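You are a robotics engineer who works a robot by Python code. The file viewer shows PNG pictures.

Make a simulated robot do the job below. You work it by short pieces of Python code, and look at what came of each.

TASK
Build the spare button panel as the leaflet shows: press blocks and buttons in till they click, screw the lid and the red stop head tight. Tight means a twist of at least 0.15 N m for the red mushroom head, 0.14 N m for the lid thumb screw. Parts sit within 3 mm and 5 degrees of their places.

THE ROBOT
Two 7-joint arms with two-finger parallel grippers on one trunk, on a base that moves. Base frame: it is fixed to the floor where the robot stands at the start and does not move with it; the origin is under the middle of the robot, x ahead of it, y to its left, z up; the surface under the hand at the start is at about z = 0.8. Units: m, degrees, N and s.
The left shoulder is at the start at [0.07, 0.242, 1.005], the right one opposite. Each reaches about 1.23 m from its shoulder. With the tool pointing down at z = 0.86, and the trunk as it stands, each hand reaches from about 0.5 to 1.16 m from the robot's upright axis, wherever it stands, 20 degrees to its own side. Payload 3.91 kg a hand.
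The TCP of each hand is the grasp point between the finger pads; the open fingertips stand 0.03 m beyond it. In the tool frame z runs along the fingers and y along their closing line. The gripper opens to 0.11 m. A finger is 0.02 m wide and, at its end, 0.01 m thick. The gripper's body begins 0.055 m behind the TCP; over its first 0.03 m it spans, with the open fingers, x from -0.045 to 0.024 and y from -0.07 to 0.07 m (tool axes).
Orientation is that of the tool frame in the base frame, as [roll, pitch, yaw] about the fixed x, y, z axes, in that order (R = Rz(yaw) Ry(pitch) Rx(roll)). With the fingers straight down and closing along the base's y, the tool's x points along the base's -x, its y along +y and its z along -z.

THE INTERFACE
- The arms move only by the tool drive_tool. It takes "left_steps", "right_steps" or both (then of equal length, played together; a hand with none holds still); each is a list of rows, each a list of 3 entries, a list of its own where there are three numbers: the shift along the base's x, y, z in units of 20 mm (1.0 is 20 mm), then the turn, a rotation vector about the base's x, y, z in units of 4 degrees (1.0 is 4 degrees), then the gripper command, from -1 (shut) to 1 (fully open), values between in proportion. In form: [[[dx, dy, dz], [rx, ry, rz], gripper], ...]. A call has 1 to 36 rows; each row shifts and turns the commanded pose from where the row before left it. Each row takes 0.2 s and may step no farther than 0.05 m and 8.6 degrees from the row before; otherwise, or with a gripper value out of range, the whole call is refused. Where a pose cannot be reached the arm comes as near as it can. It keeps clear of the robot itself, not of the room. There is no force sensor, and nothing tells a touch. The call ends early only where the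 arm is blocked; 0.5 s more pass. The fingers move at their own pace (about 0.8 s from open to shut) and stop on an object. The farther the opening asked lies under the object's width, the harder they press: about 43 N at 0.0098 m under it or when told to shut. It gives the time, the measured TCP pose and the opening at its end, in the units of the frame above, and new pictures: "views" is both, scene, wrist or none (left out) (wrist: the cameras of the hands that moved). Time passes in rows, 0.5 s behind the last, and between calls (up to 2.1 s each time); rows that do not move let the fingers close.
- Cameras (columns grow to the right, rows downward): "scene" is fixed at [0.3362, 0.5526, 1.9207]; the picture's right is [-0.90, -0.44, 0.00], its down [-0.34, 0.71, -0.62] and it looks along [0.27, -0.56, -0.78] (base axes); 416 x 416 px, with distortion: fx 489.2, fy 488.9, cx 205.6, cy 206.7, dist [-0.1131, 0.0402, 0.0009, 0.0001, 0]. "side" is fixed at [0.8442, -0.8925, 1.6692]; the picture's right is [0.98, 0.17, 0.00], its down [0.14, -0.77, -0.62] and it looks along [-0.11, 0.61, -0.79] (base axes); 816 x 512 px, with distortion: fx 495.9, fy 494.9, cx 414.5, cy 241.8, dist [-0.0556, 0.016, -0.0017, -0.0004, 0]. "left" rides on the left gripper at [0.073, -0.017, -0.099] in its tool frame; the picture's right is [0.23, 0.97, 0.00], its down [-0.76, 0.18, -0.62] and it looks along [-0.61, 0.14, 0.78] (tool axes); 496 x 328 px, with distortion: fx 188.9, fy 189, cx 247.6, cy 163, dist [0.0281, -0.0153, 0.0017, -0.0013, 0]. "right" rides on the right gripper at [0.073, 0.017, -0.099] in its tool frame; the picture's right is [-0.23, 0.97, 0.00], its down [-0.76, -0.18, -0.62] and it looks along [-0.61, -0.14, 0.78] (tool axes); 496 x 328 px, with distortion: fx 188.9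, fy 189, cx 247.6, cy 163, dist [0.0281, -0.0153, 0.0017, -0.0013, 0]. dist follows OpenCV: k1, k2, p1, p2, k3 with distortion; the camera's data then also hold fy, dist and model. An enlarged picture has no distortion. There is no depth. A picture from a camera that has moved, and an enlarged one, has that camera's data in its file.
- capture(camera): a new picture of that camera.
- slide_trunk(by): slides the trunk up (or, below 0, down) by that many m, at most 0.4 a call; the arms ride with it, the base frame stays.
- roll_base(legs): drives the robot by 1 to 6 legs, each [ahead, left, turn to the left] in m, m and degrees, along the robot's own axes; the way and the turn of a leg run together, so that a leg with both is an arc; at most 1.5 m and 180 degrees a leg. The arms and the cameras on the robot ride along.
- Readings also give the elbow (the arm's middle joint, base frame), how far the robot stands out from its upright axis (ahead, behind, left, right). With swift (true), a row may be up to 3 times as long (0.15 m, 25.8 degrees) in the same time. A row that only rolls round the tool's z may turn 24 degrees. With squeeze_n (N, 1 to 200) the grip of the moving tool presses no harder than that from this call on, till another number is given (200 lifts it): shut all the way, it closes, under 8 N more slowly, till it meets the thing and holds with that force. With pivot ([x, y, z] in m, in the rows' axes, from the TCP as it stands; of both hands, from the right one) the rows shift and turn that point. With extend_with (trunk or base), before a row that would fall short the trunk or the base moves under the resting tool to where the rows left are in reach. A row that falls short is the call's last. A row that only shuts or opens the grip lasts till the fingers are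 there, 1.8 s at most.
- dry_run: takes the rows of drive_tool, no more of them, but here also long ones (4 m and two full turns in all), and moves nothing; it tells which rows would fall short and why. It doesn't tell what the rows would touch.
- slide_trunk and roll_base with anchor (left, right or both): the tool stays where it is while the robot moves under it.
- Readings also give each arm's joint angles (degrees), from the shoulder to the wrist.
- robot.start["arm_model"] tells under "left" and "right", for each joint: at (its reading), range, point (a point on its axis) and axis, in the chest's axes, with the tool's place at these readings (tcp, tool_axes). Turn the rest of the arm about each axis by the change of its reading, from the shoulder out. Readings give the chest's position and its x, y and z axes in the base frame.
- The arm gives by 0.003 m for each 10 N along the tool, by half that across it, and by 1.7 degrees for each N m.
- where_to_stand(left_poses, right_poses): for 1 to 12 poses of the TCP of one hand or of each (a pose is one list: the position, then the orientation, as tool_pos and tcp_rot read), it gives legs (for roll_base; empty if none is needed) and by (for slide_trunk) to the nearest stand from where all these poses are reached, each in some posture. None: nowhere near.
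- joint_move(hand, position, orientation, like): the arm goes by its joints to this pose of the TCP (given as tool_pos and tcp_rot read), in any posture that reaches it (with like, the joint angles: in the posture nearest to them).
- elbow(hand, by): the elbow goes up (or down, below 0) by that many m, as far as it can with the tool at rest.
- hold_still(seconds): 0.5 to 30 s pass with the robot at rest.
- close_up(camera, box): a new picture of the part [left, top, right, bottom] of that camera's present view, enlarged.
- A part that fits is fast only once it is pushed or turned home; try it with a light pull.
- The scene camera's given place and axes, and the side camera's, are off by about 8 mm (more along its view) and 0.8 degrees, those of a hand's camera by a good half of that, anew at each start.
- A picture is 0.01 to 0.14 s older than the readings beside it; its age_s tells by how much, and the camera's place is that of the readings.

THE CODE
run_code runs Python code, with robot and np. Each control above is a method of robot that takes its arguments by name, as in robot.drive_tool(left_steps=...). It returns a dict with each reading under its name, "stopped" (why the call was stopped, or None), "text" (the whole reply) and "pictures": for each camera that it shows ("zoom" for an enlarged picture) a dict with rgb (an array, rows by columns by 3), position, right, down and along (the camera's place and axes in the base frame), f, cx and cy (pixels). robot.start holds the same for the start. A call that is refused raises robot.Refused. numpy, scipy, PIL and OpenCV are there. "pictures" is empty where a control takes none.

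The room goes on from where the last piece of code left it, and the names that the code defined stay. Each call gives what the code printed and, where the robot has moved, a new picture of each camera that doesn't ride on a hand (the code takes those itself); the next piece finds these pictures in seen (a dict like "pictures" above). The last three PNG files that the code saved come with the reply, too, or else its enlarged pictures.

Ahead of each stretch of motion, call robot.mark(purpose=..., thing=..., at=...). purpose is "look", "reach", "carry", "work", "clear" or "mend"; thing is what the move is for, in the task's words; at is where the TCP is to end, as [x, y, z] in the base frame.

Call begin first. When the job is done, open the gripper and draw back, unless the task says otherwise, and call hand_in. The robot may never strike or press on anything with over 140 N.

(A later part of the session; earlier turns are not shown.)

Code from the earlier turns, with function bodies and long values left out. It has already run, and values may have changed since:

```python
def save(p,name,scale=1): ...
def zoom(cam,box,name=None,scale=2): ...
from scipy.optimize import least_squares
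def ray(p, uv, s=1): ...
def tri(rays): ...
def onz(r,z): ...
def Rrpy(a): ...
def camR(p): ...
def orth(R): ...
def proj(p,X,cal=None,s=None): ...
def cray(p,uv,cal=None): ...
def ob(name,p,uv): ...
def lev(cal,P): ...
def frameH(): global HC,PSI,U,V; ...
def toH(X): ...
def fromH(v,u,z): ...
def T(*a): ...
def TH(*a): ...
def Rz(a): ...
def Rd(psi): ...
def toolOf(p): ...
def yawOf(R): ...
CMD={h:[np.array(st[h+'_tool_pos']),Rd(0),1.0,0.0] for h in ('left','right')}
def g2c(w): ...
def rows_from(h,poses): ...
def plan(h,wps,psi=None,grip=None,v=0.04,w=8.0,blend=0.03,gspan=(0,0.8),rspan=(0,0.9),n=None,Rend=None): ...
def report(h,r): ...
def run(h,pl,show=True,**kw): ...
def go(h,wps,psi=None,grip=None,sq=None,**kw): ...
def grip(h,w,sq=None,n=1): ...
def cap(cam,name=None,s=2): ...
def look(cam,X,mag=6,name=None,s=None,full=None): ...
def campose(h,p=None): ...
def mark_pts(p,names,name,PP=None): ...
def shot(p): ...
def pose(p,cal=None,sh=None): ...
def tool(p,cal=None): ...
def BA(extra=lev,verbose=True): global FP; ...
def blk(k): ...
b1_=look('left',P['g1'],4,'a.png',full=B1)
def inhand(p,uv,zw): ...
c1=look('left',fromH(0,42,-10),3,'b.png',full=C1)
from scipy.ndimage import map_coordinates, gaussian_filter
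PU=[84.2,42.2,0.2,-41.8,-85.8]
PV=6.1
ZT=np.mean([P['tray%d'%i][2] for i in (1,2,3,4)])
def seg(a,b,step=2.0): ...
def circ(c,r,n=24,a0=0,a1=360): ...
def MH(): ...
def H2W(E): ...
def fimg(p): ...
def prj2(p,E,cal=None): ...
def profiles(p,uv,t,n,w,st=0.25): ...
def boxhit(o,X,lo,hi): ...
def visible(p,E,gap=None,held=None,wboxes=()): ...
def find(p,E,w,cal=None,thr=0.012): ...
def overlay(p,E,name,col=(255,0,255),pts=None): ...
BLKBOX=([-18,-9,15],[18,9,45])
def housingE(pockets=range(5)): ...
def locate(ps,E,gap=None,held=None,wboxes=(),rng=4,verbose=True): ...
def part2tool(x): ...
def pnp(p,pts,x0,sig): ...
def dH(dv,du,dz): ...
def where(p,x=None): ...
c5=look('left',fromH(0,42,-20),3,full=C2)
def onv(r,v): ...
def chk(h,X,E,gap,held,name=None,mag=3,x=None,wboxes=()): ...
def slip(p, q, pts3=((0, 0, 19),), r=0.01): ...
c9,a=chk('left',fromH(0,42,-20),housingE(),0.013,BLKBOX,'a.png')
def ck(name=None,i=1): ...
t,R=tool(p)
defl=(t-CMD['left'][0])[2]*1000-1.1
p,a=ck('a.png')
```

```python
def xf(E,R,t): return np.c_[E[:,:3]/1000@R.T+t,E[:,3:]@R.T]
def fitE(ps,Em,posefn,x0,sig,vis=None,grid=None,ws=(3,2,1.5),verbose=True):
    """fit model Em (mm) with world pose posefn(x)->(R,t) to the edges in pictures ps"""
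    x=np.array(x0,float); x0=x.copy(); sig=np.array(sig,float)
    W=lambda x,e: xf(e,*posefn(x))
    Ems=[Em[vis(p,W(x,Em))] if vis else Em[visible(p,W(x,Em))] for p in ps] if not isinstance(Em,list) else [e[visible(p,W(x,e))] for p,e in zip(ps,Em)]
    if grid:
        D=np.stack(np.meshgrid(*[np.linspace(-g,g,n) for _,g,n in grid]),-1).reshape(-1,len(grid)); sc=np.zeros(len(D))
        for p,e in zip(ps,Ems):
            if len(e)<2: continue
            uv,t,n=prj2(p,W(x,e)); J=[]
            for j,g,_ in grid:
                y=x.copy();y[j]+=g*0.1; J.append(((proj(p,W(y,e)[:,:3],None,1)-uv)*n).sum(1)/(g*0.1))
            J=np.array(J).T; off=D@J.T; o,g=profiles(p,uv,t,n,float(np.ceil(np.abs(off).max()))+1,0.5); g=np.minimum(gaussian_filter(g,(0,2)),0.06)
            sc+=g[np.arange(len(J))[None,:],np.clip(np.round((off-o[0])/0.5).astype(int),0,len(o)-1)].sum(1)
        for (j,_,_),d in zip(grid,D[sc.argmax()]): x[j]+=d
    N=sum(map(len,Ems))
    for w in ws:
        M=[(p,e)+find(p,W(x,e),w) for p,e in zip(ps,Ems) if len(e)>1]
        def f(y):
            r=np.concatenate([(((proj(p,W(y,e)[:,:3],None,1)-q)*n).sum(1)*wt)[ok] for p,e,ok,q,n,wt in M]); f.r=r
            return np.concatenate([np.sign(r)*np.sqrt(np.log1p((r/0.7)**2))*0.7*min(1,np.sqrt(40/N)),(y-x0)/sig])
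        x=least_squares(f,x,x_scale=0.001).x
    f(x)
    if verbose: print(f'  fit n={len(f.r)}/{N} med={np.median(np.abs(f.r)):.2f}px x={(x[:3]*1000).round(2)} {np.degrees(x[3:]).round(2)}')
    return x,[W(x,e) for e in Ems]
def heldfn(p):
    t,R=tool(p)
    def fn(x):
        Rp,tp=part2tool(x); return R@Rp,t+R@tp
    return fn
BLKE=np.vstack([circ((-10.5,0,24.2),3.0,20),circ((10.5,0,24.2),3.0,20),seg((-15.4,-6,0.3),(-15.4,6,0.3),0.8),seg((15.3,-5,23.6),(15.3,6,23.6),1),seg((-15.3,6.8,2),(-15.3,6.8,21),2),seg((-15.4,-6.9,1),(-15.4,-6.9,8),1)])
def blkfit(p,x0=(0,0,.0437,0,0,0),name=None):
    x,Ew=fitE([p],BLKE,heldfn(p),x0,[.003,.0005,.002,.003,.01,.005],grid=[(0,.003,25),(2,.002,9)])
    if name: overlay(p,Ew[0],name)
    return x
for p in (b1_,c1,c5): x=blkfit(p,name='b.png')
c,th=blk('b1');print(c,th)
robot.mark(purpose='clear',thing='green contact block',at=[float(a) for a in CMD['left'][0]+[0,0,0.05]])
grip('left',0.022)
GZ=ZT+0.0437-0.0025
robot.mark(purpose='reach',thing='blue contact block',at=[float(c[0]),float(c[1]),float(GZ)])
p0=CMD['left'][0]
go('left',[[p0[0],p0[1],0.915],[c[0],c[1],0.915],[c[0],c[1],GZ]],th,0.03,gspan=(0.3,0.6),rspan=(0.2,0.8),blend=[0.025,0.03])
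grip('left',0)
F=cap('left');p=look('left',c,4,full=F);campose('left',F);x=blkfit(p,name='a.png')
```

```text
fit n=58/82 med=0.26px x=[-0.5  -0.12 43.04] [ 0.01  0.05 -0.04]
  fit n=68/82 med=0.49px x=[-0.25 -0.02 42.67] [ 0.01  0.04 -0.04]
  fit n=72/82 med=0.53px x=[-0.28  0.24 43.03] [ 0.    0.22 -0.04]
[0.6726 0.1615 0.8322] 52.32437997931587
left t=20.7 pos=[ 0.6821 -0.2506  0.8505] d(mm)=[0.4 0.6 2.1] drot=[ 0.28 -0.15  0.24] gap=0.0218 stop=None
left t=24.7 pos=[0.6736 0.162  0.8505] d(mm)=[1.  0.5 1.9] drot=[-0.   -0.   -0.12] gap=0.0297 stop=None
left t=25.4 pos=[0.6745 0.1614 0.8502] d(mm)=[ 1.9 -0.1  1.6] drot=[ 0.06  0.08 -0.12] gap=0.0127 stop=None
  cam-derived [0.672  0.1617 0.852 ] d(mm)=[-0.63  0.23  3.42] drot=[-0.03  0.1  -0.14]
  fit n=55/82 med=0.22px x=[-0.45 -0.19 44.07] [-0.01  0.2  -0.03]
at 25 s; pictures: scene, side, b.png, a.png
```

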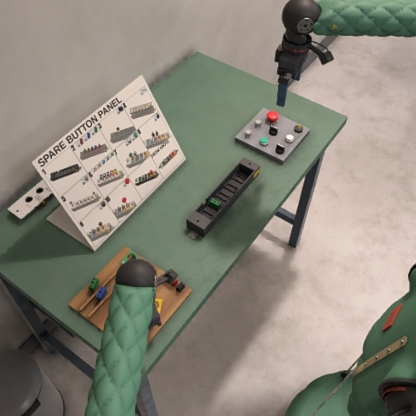

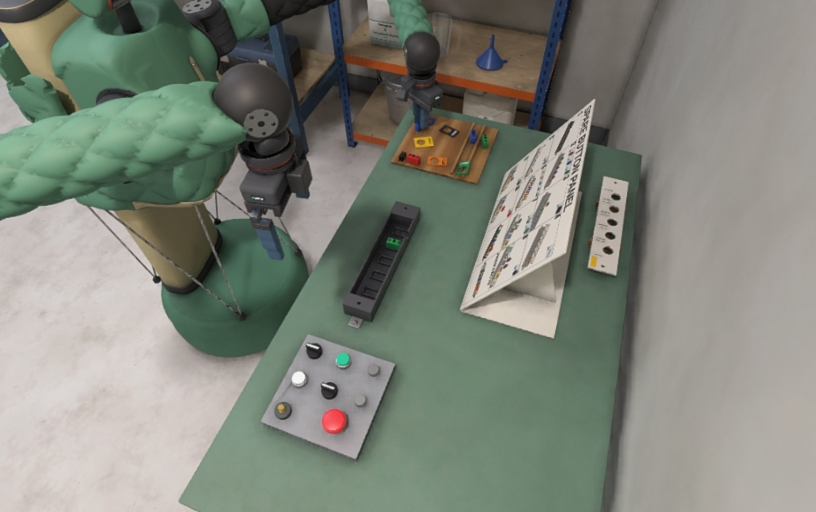

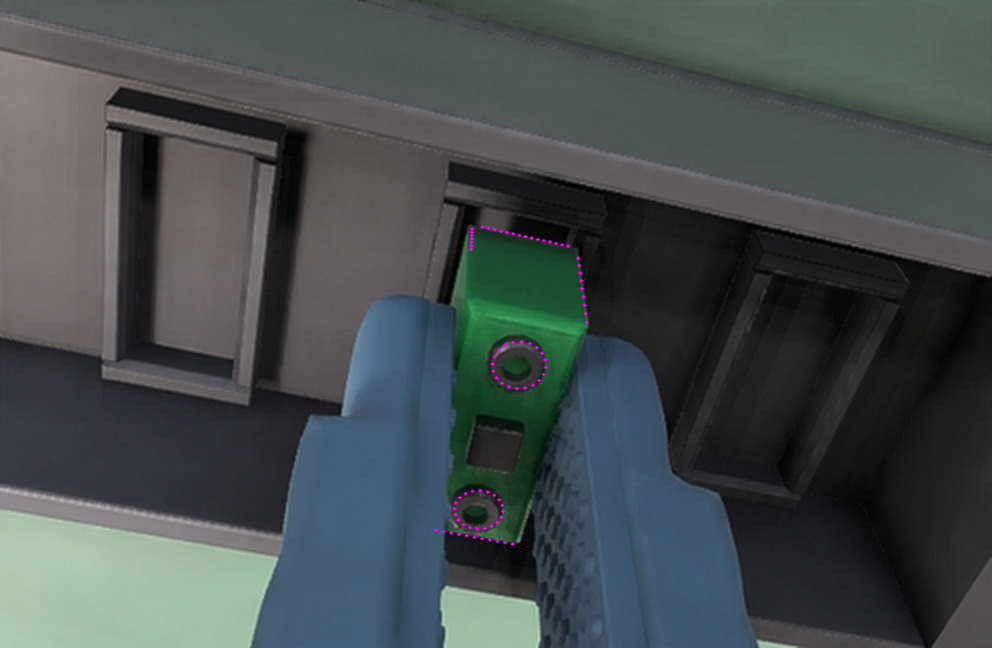

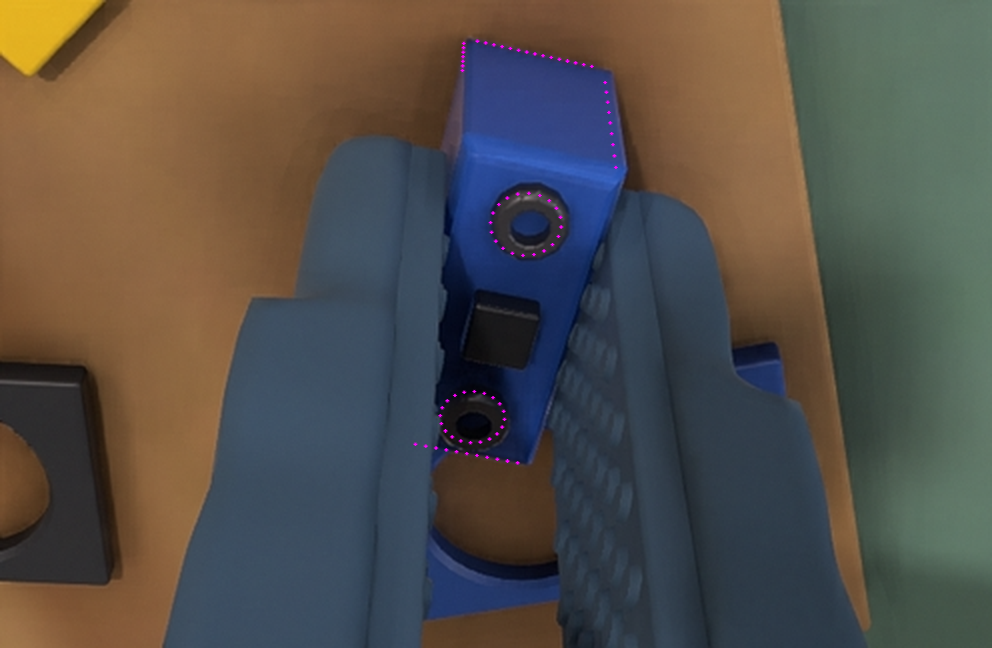

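```python
BLKE=np.vstack([circ((-10.5,0,24.2),3.4,20),circ((10.5,0,24.2),3.4,20),seg((-15.4,-6,0.3),(-15.4,6,0.3),0.8),seg((15.3,-2,23.6),(15.3,6,23.6),1),seg((-15.3,7,2),(-15.3,7,21),2),seg((-15.4,-7,1),(-15.4,-7,8),1)])
xr=np.mean([blkfit(q) for q in (b1_,c1,c5)],0); XREF=np.array([-0.0002,0.0001,0.0435,0,0,0])
def blk_inhand(p,name=None):
    x=blkfit(p,name=name); x=XREF+np.r_[x[0]-xr[0],0,x[2]-xr[2],0,0,0]; print('  in hand',x[:3]*1000); return x
xb=blk_inhand(p)
OFFH=np.array([-0.3,-0.2,1.2])
SEAT=-35.05
def carry_block(i,thing):
    tg=fromH(PV,PU[i],-24.5)-Rd(PSI)@xb[:3]-dH(*OFFH); p0=CMD['left'][0]
    robot.mark(purpose='carry',thing=thing,at=[float(a) for a in tg+[0,0,-0.0105]])
    go('left',[[p0[0],p0[1],0.92],[tg[0],tg[1],0.92],tg],PSI-0.15,rspan=(0.15,0.8),blend=[0.035,0.02])
    return ck('a.png',i)
def press_block(i,a,p,thing):
    global OFFH
    t,R=tool(p); off=(t-CMD['left'][0])@MH()*1000
    p0=CMD['left'][0]; p1=p0+dH(PV-a[0],PU[i]-a[1],-27-a[2]); p2=p1+dH(0,0,SEAT+27-5.5)
    robot.mark(purpose='work',thing=thing,at=[float(b) for b in p1+dH(0,0,SEAT+27)])
    go('left',[p1,p2],v=0.005,blend=0.001); q,a=ck(None,i)
    t,R=tool(q); defl=(t-CMD['left'][0])[2]*1000-off[2]
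    go('left',[CMD['left'][0]+dH(0,0,defl+1.2)],n=3); q,a2=ck('b.png',i); print('press',defl/0.3,'N; rise under pull',a2[2]-a[2],slip(p,q))
p,a=carry_block(2,'blue contact block')
```

```text
fit n=64/79 med=0.30px x=[-0.9   0.05 43.93] [ 0.02 -0.3  -0.07]
  fit n=66/79 med=0.34px x=[-0.8  -0.04 43.93] [ 0.01 -0.34 -0.06]
  fit n=76/79 med=0.47px x=[-0.36 -0.04 43.17] [-0.02 -0.33  0.01]
  fit n=64/79 med=0.29px x=[-0.43  0.09 44.02] [0.04 0.23 0.01]
  in hand [ 0.0555  0.1    43.8419]
left t=29.7 pos=[ 0.6764 -0.2935  0.8573] d(mm)=[ 1.3 -1.1 -0.6] drot=[-0.06  0.21  0.04] gap=0.0127 stop=None
  locate n=145/152 med=0.31px shift=[ 0.17 -0.26 -0.84] rot=[ 0.02 -0.   -0.04]
  part at H [  5.77  -1.06 -24.44] yaw -0.10 tilt [0.07 0.27]  tool-cmd [-0.42 -1.47  1.26]
at 30 s; pictures: scene, side, a.png
```

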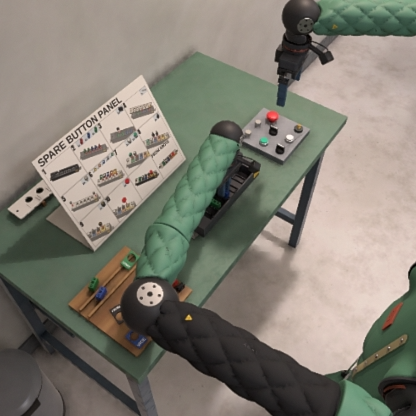

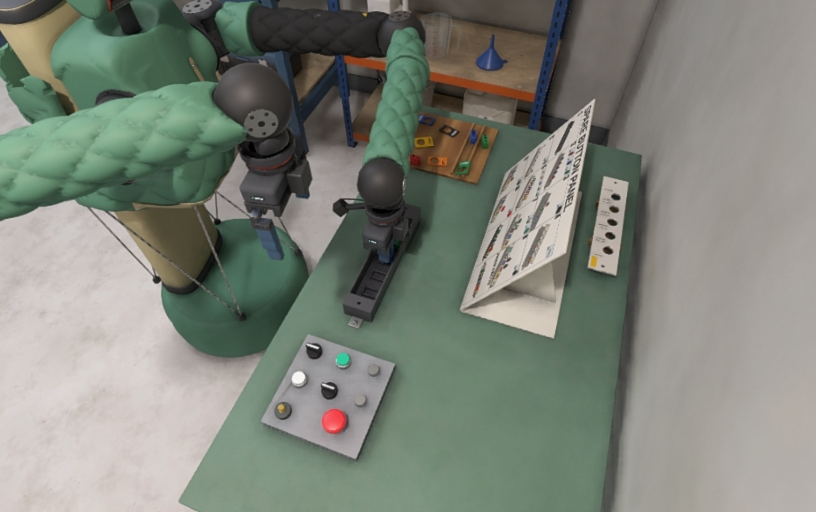

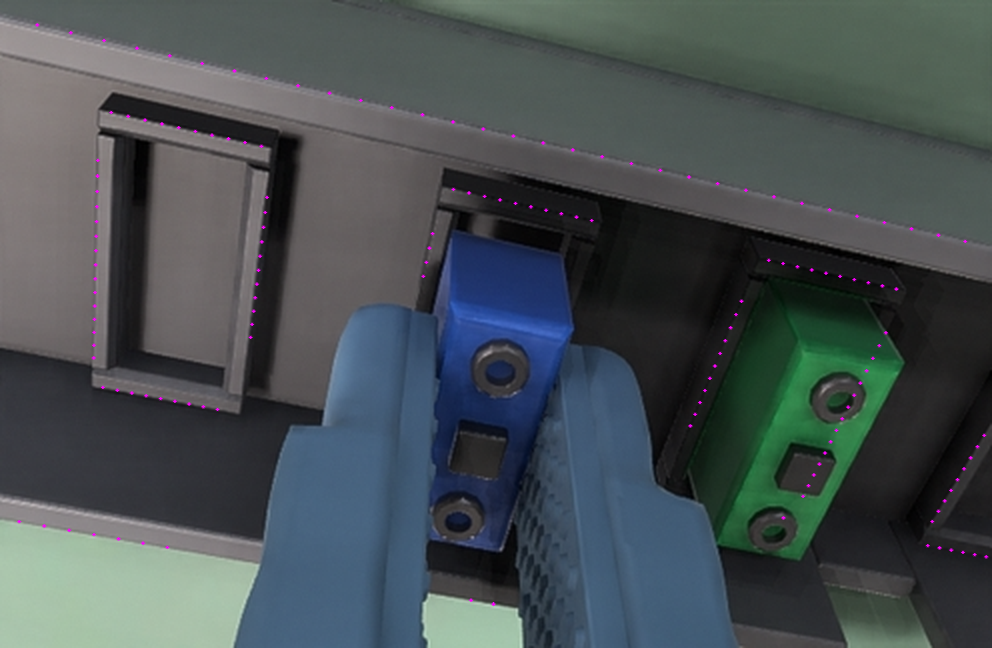

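```python
WB=[]
def addblk(i): WB.append(([PV-16.5,PU[i]-8,-35],[PV+16.5,PU[i]+8,-9]))
addblk(1)
def ck(name=None,i=1): return chk('left',fromH(0,PU[i],-20),housingE(),0.013,BLKBOX,name,wboxes=WB)
press_block(2,a,p,'blue contact block')
```

```text
left t=30.8 pos=[ 0.6762 -0.2924  0.8487] d(mm)=[ 0.5 -1.2  6.9] drot=[-0.14  0.33  0.04] gap=0.0127 stop=None
  locate n=126/126 med=0.28px shift=[-0.06 -0.98 -0.13] rot=[ 0.02  0.   -0.04]
  part at H [  6.36   0.47 -35.5 ] yaw -0.13 tilt [-0.11  0.24]  tool-cmd [-0.2  -1.07  6.31]
left t=31.4 pos=[ 0.6762 -0.2925  0.8487] d(mm)=[ 0.5 -1.3  0.6] drot=[-0.14  0.33  0.04] gap=0.0127 stop=None
  locate n=125/125 med=0.28px shift=[-0.03 -0.97 -0.1 ] rot=[ 0.02  0.   -0.04]
  part at H [  6.35   0.47 -35.49] yaw -0.13 tilt [-0.03  0.26]  tool-cmd [-0.19 -1.13  0.07]
press 16.835761990971662 N; rise under pull 0.008288294732430757 [[0.   0.   0.91]]
at 31 s; pictures: scene, side, b.png
```

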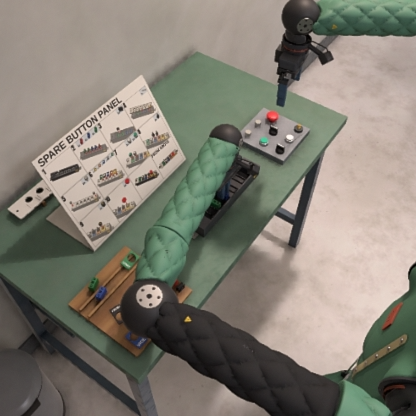

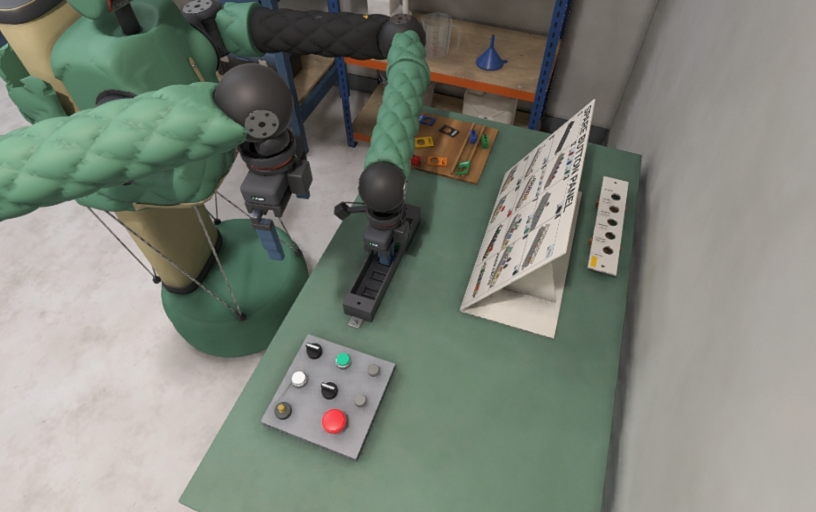

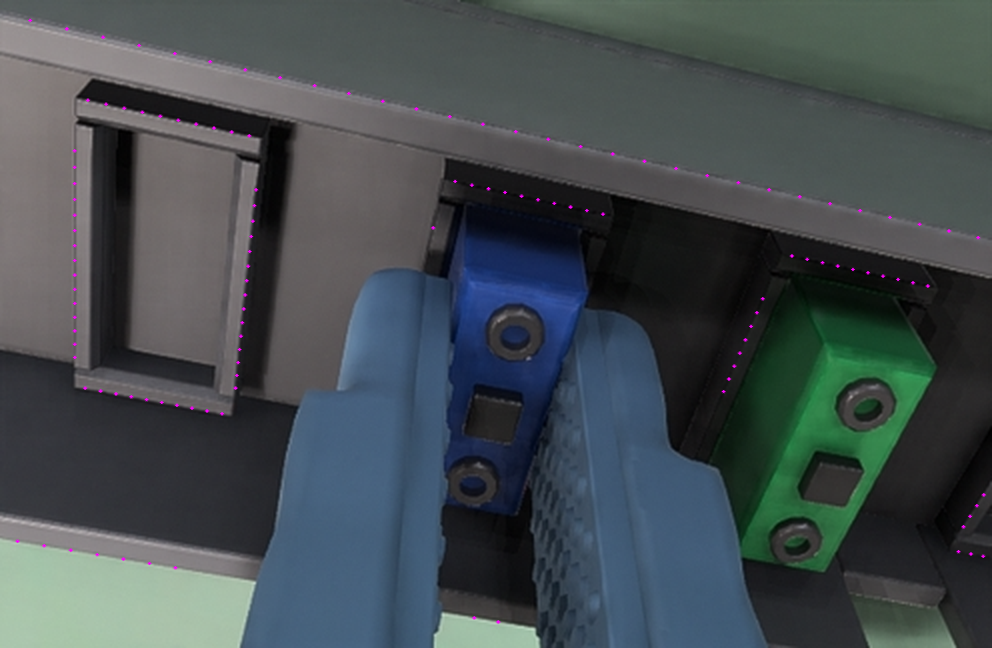

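```python
addblk(2)
def release(h,thing,w):
    robot.mark(purpose='clear',thing=thing,at=[float(a) for a in CMD[h][0]+[0,0,0.05]]); grip(h,w)
release('left','blue contact block',0.02)
c,th=blk('b2');print(c,th,blk('g2'))
robot.mark(purpose='reach',thing='blue contact block',at=[float(c[0]),float(c[1]),float(GZ)])
p0=CMD['left'][0]
go('left',[[p0[0],p0[1],0.915],[c[0],c[1],0.915],[c[0],c[1],GZ+0.016]],th,rspan=(0.2,0.8),blend=[0.025,0.03])
F=cap('left');p=look('left',c,4,full=F);campose('left',F);x=blkfit(p,(0,0,0.0597,0,0,0),name='a.png')
```

```text
left t=32.2 pos=[ 0.6758 -0.2922  0.8492] d(mm)=[ 0.1 -1.   1.1] drot=[ 0.3  -0.05  0.04] gap=0.0197 stop=None
[0.8169 0.1386 0.8325] -83.48453129221743 (array([0.8494, 0.1244, 0.8324]), np.float64(-80.43748700627725))
left t=36.8 pos=[0.8159 0.1375 0.8662] d(mm)=[-1.  -1.1  1.6] drot=[0.1  0.01 0.08] gap=0.0197 stop=None
  cam-derived [0.8157 0.1378 0.8658] d(mm)=[-1.24 -0.79  1.19] drot=[ 0.14 -0.12  0.04]
  fit n=42/79 med=0.29px x=[ 3.33  0.19 59.92] [0.01 0.13 0.03]
at 37 s; pictures: scene, side, a.png
```

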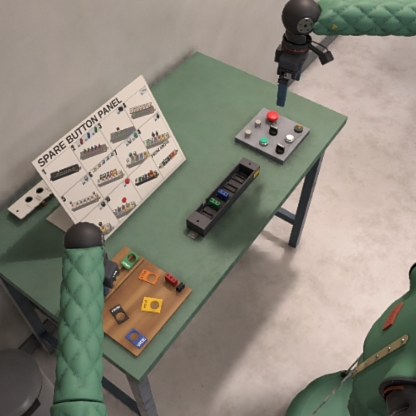

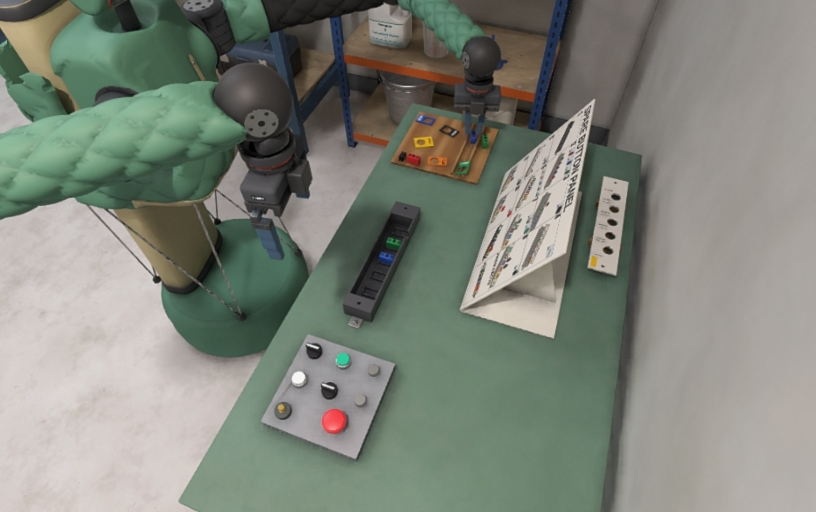

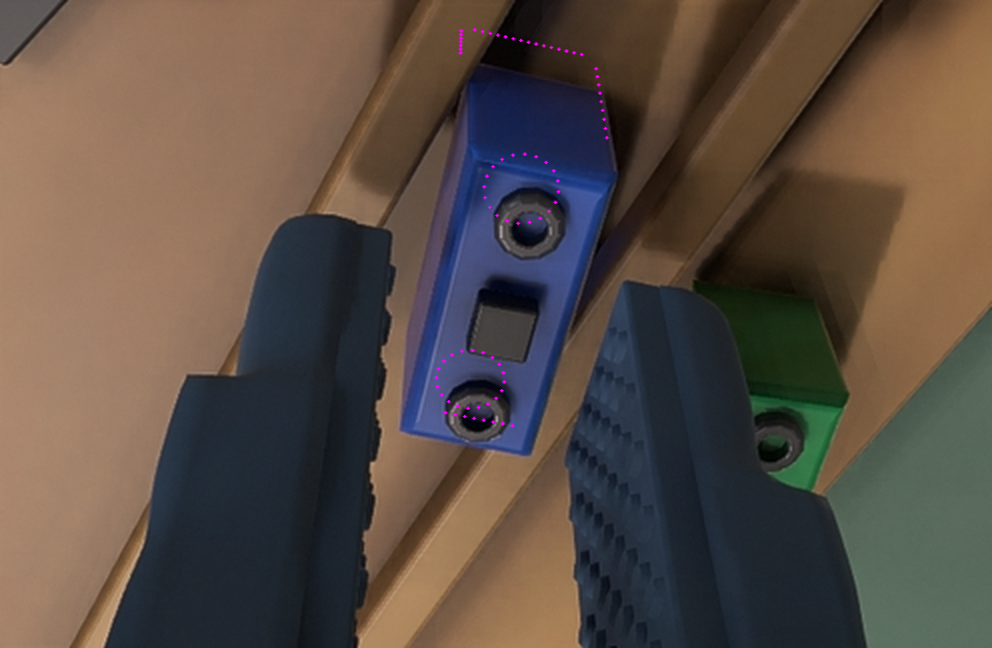

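```python
def blkfree(p,z0,name=None):
    x,Ew=fitE([p],BLKE,heldfn(p),(0,0,z0,0,0,0),[.003,.003,.002,.003,.003,.03],grid=[(0,.003,21),(1,.003,21),(2,.002,7)])
    if name: overlay(p,Ew[0],name)
    return x
x=blkfree(p,0.0587,'b.png')
def descend_grip(x):
    R=CMD['left'][1]; d=R@np.array([x[0]-xr[0],x[1],x[2]-xr[2]]); print(d*1000)
    p0=CMD['left'][0]; go('left',[p0+[d[0],d[1],-0.003],p0+d],v=0.01,blend=0.002); grip('left',0)
assert abs(x[0])<0.0028 and abs(x[1])<0.0025
descend_grip(x)
F=cap('left');p=look('left',c,4,full=F);xb=blk_inhand(p,'a.png')
```

```text
fit n=73/79 med=0.55px x=[ 0.52  1.75 59.02] [-0.04 -0.06  0.54]
[  1.6039   1.3991 -15.3383]
left t=37.7 pos=[0.8185 0.1412 0.8485] d(mm)=[-0.1  1.2 -0.7] drot=[ 0.11 -0.09  0.08] gap=0.0197 stop=None
left t=38.5 pos=[0.8187 0.141  0.8487] d(mm)=[ 0.1  1.  -0.5] drot=[0.2  0.02 0.08] gap=0.0128 stop=None
  fit n=65/79 med=0.37px x=[-1.38  0.21 43.14] [-0.01 -0.25  0.12]
  in hand [-0.8881  0.1    42.9627]
at 39 s; pictures: scene, side, b.png, a.png
```

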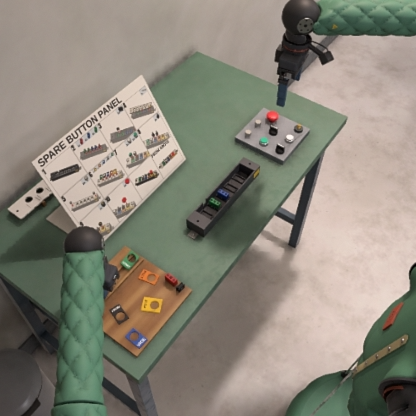

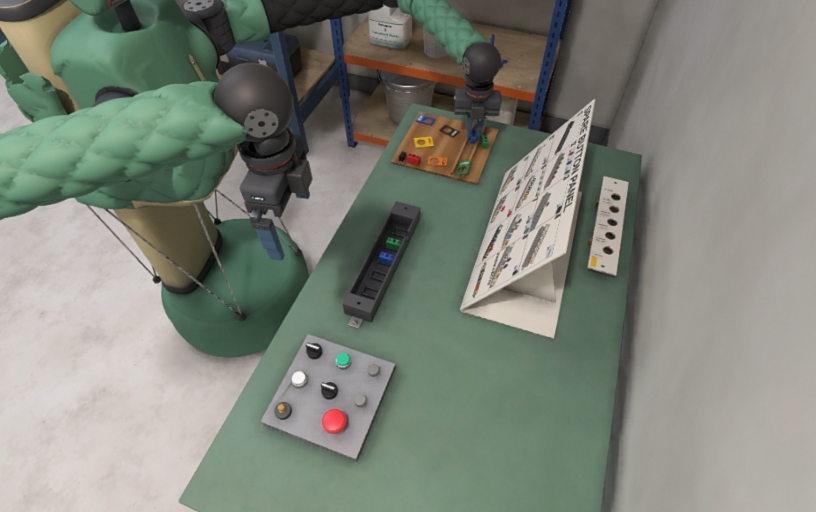

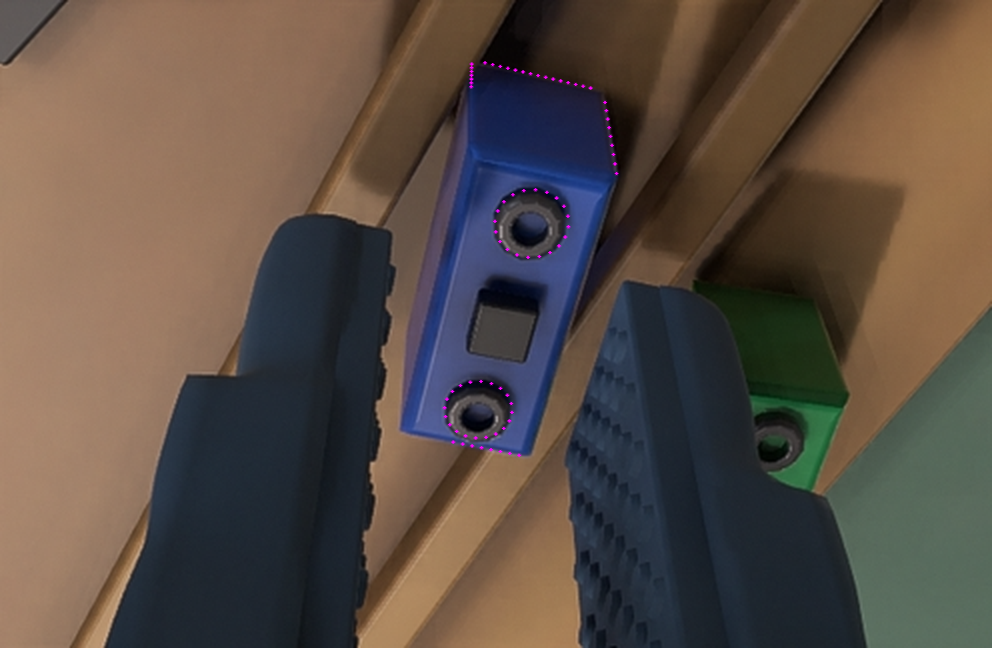

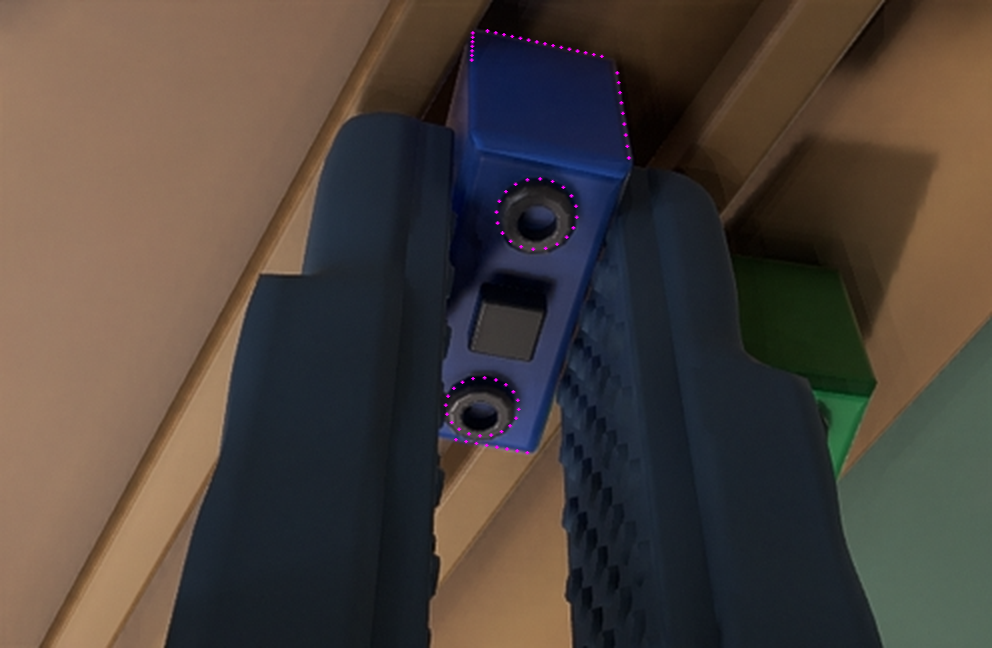

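```python
OFFH=np.array([-0.4,-1.0,1.2])
p,a=carry_block(3,'blue contact block')
assert abs(a[0]-PV)<2 and abs(a[1]-PU[3])<2 and abs(a[2]+24.5)<1.5
print(slip(c5,p)); x=blk_inhand(p)
assert np.abs(x-xb).max()<0.001
press_block(3,a,p,'blue contact block')
```

```text
left t=43.1 pos=[ 0.6681 -0.3335  0.8574] d(mm)=[ 0.9 -0.7  0.3] drot=[-0.05  0.31 -0.16] gap=0.0128 stop=None
  locate n=116/137 med=0.17px shift=[-1.24 -2.77  0.56] rot=[ 0.01  0.   -0.02]
  part at H [  5.38 -45.18 -22.92] yaw -0.44 tilt [0.04 0.23]  tool-cmd [-0.94 -4.37  2.79]
Traceback (most recent call last):
  File "code37", line 4, in <module>
    assert abs(a[0]-PV)<2 and abs(a[1]-PU[3])<2 and abs(a[2]+24.5)<1.5
           ^^^^^^^^^^^^^^^^^^^^^^^^^^^^^^^^^^^^^^^^^^^^^^^^^^^^^^^^^^^
AssertionError
at 43 s; pictures: scene, side, a.png
```

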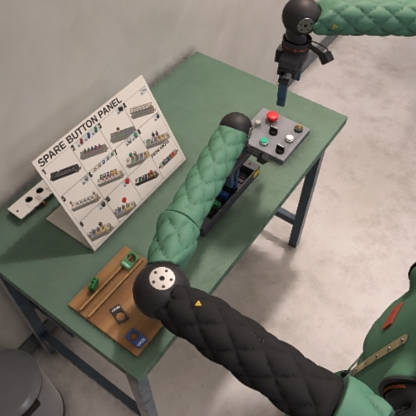

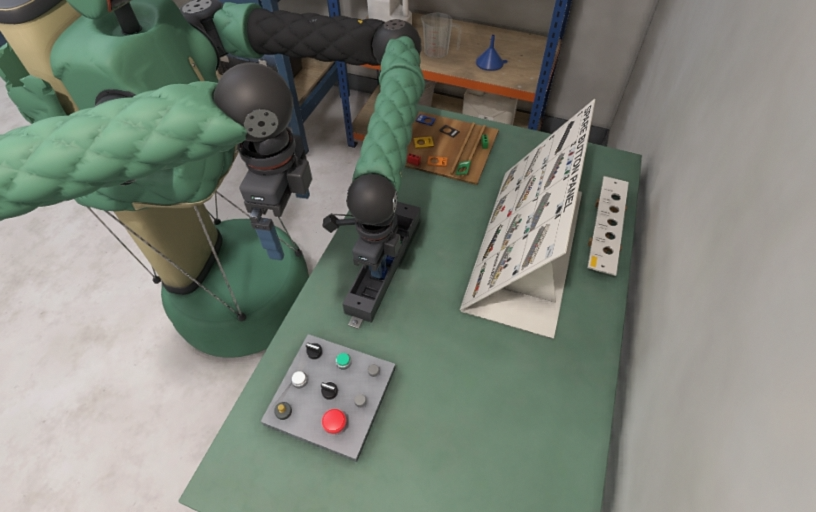

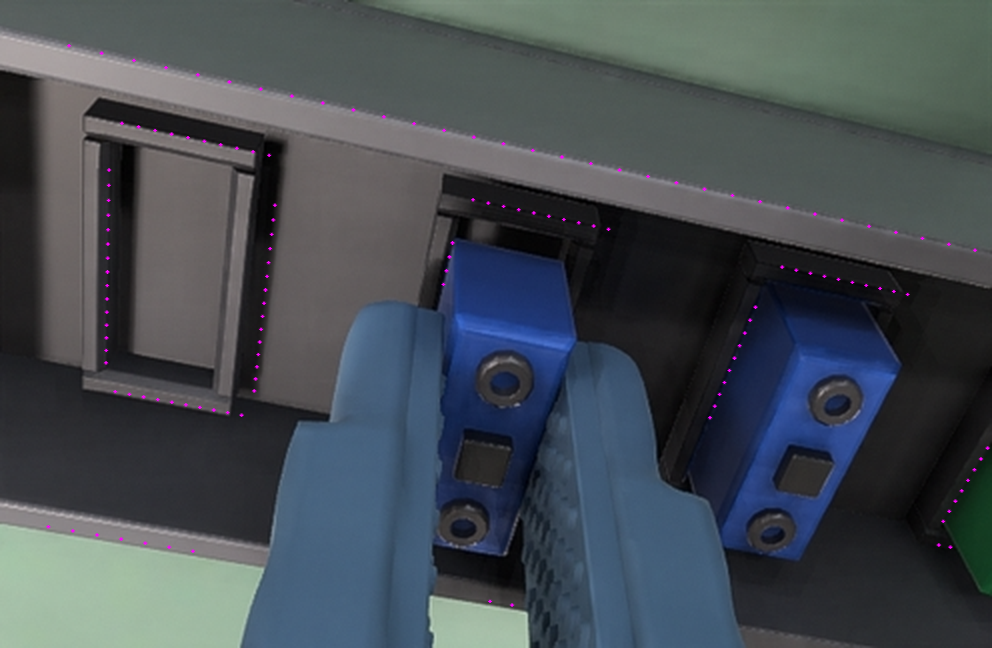

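```python
def chk(h,X,E,gap,held,name=None,mag=3,x=None,wboxes=()):
    F=cap(h);p=look(h,X,mag,full=F)
    ends=[look(h,fromH(0,s*133,0),4,full=F) for s in (1,-1) if visible(F,H2W(seg((0,s*133,0),(1,s*133,0))),gap,held).all()]
    EE=np.vstack([E,E[np.abs((E[:,:3]-HC)@U)>0.105]])
    Es=locate([p]+ends,EE,gap,held,wboxes,rng=3); a=where(p,x)
    overlay(p,Es[0],name or 'b.png')
    return p,a
p,a=ck('a.png',3)
print(slip(c5,p)); x=blk_inhand(p)
```

```text
locate n=460/491 med=0.25px shift=[-0.36 -0.08 -0.71] rot=[-0.    0.01 -0.02]
  part at H [  5.78 -42.39 -24.18] yaw -0.44 tilt [0.02 0.24]  tool-cmd [-0.54 -1.57  1.52]
[[-1.12  0.25  0.92]]
  fit n=77/79 med=0.36px x=[-1.16  0.03 42.73] [ 0.01 -0.19  0.03]
  in hand [-0.6656  0.1    42.5466]
at 43 s; pictures: a.png
```

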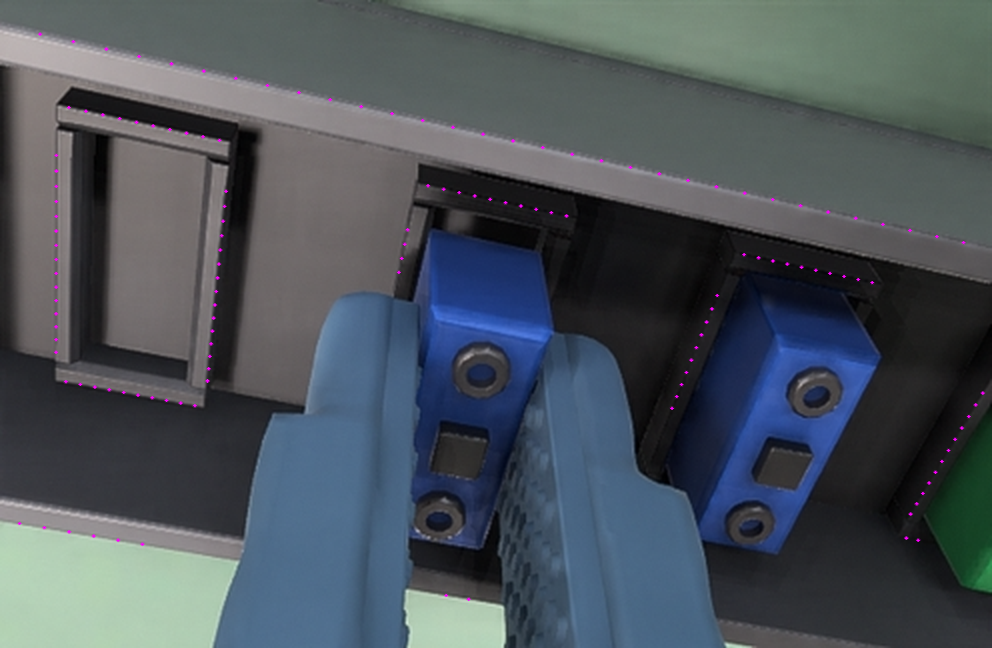

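```python
press_block(3,a,p,'blue contact block')
```

```text
left t=44.5 pos=[ 0.6677 -0.3337  0.8473] d(mm)=[ 0.  -1.4  6.6] drot=[-0.02 -0.1  -0.36] gap=0.0126 stop=None
  locate n=404/450 med=0.35px shift=[-1.05 -0.44 -0.53] rot=[-0.01  0.03  0.01]
  part at H [  6.11 -41.36 -34.97] yaw -0.51 tilt [ 0.01 -0.14]  tool-cmd [-0.81 -1.16  7.09]
left t=45.4 pos=[ 0.6678 -0.3337  0.8473] d(mm)=[ 0.1 -1.4 -0.2] drot=[ 0.   -0.   -0.36] gap=0.0126 stop=None
  locate n=401/450 med=0.37px shift=[-1.02 -0.38 -0.61] rot=[-0.01  0.03  0.01]
  part at H [  6.12 -41.4  -34.97] yaw -0.47 tilt [-0.02 -0.05]  tool-cmd [-0.74 -1.18  0.32]
press 18.583030139909994 N; rise under pull -0.00438534097313692 [[0.   0.   0.93]]
at 45 s; pictures: scene, side, b.png
```

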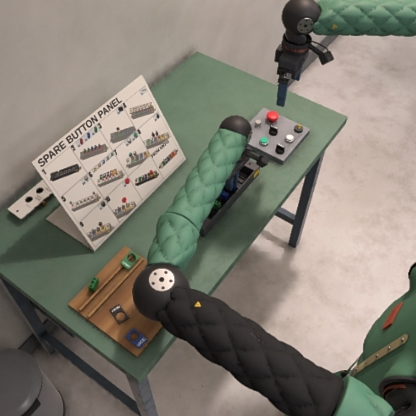

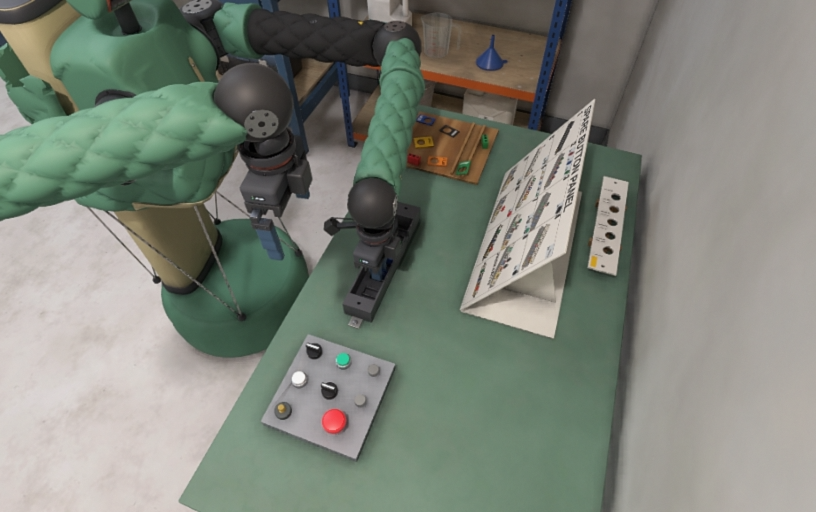

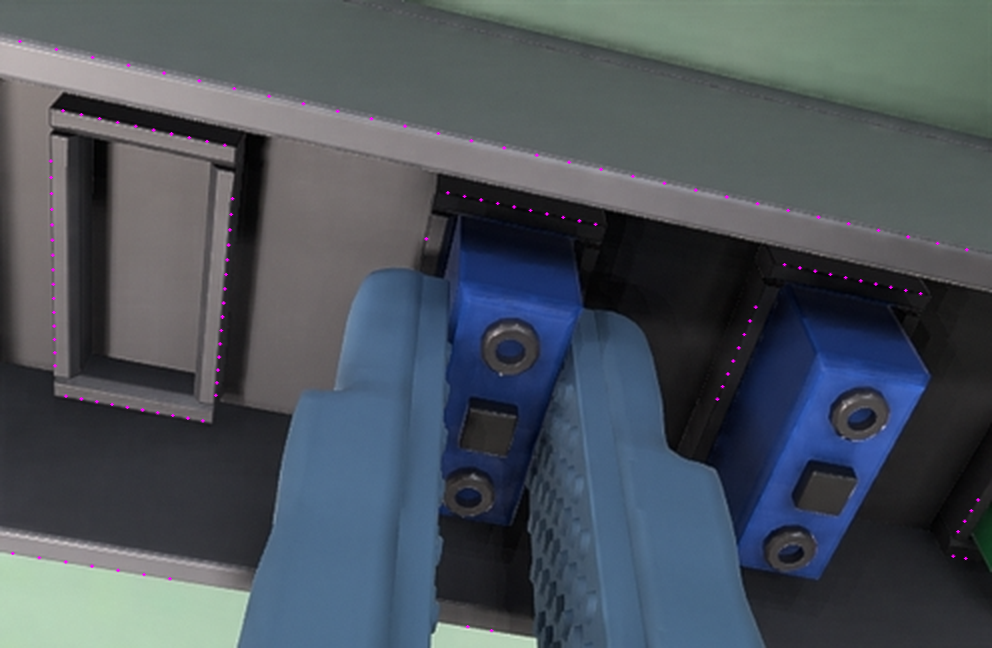

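```python
addblk(3)
t,R=tool(b1_)
for uv in [(445,135),(408,126),(345,125),(293,281),(250,282),(210,450),(165,620)]:
    o,d=cray(b1_,uv); o=R.T@(o-t);d=R.T@d; print(uv,((o+d*(0.01-o[0])/d[0])*1000).round(1),((o+d*(0.007-o[0])/d[0])*1000).round(1))
release('left','blue contact block',0.021)
def fetch_block(k,thing):
    global xb
    c,th=blk(k)
    robot.mark(purpose='reach',thing=thing,at=[float(c[0]),float(c[1]),float(GZ)])
    p0=CMD['left'][0]
    go('left',[[p0[0],p0[1],0.915],[c[0],c[1],0.915],[c[0],c[1],GZ+0.001]],th,0.028,gspan=(0.3,0.6),rspan=(0.2,0.8),blend=[0.025,0.03])
    grip('left',0)
    F=cap('left');p=look('left',c,4,full=F);xb=blk_inhand(p,'a.png')
fetch_block('g2','green contact block')
```

```text
(445, 135) [10.  -7.4 30. ] [ 7.  -7.  35.9]
(408, 126) [ 10.  -10.8  30.2] [  7.  -10.5  36.1]
(345, 125) [ 10.  -16.3  27.9] [  7.  -16.3  33.7]
(293, 281) [ 10.  -18.1   2. ] [  7.  -18.1   6.6]
(250, 282) [ 10.  -21.1   0.8] [  7.  -21.3   5.3]
(210, 450) [ 10.  -21.1 -18.7] [  7.  -21.3 -15.1]
(165, 620) [ 10.  -21.3 -33.6] [  7.  -21.5 -30.8]
left t=46.1 pos=[ 0.6679 -0.3322  0.8478] d(mm)=[0.2 0.1 0.3] drot=[-0.    0.   -0.06] gap=0.0208 stop=None
left t=50.6 pos=[0.8505 0.1242 0.8496] d(mm)=[ 1.1 -0.2  0. ] drot=[-0.13  0.18 -0.06] gap=0.0286 stop=None
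left t=51.6 pos=[0.8502 0.1228 0.8515] d(mm)=[ 0.8 -1.6  1.9] drot=[-0.    0.   -0.16] gap=0.0126 stop=None
  fit n=71/79 med=0.35px x=[ 2.08  0.01 43.57] [-0.03 -0.65  0.13]
  in hand [ 2.574   0.1    43.3896]
at 52 s; pictures: scene, side, a.png
```

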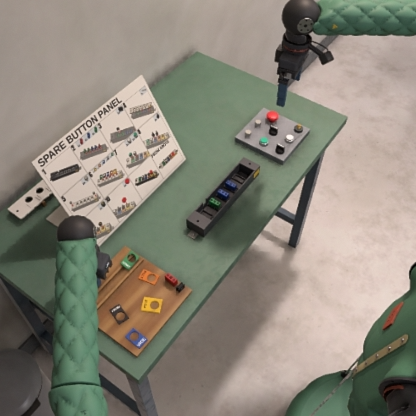

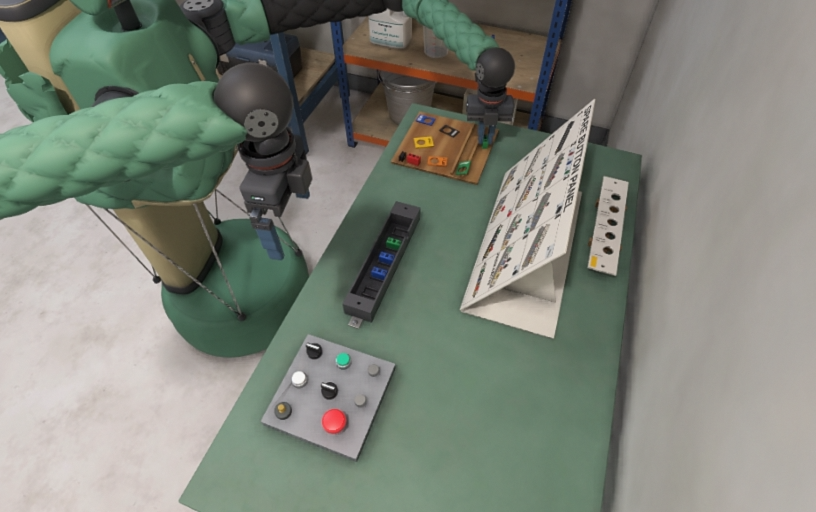

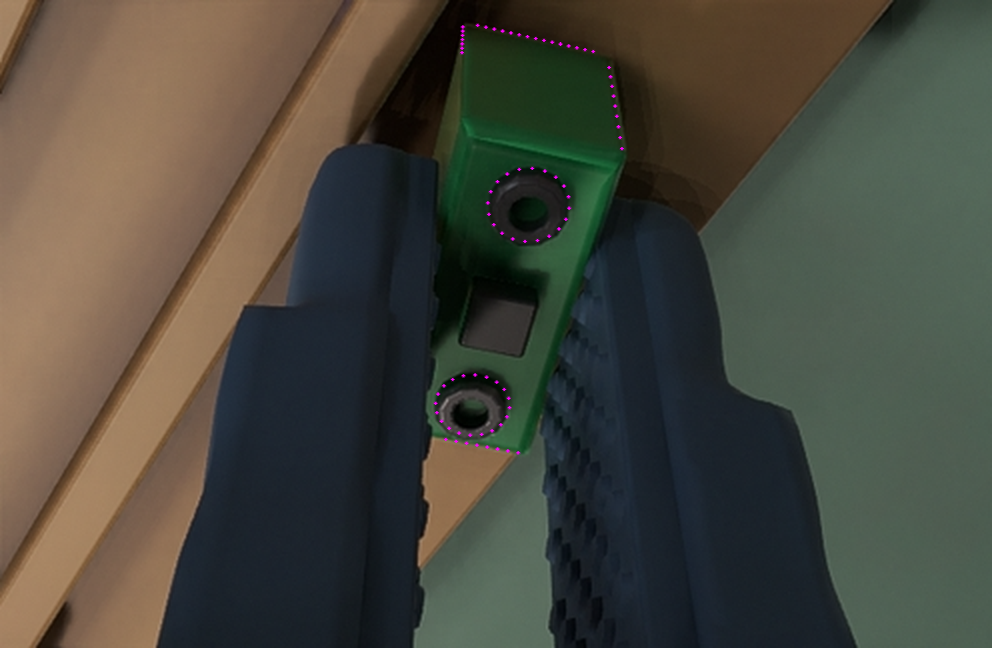

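```python
BLKBOX=([-20,-9,15],[20,9,45])
OFFH=np.array([-0.4,-0.8,1.2])
p,a=carry_block(0,'green contact block')
assert abs(a[0]-PV)<2 and abs(a[1]-PU[0])<2 and abs(a[2]+24.5)<1.5
x=blk_inhand(p)
assert np.abs(x-xb).max()<0.001
press_block(0,a,p,'green contact block')
```

```text
left t=55.7 pos=[ 0.6944 -0.2092  0.8587] d(mm)=[2.1 0.3 1.2] drot=[ 0.1  -0.02 -0.26] gap=0.0126 stop=None
  locate n=267/281 med=0.20px shift=[ 0.45  0.17 -1.21] rot=[ 0.    0.01 -0.03]
  part at H [  6.51  84.15 -25.21] yaw -0.49 tilt [ 0.2  -0.14]  tool-cmd [-0.06 -1.04  0.49]
  fit n=68/79 med=0.45px x=[ 2.19 -0.15 43.32] [ 0.01 -0.22  0.01]
  in hand [ 2.684   0.1    43.1453]
left t=56.9 pos=[ 0.693  -0.2101  0.8496] d(mm)=[ 1.1 -0.7  7.4] drot=[ 0.   -0.   -0.26] gap=0.0126 stop=None
  locate n=246/260 med=0.21px shift=[ 0.13 -0.04 -1.13] rot=[ 0.01  0.01 -0.05]
  part at H [  6.12  84.48 -35.09] yaw -0.41 tilt [ 0.03 -0.01]  tool-cmd [ 0.03 -0.62  5.95]
left t=57.8 pos=[ 0.6931 -0.2102  0.8496] d(mm)=[ 1.2 -0.8  0.8] drot=[ 0.12  0.08 -0.26] gap=0.0126 stop=None
  locate n=242/254 med=0.16px shift=[ 0.29 -0.58 -1.36] rot=[ 0.01  0.01 -0.03]
  part at H [  6.17  84.56 -35.21] yaw -0.45 tilt [0.23 0.06]  tool-cmd [ 0.16 -0.68 -0.84]
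press 18.188361211157744 N; rise under pull -0.12434317792830996 [[0.   0.   0.89]]
at 58 s; pictures: scene, side, a.png, b.png
```

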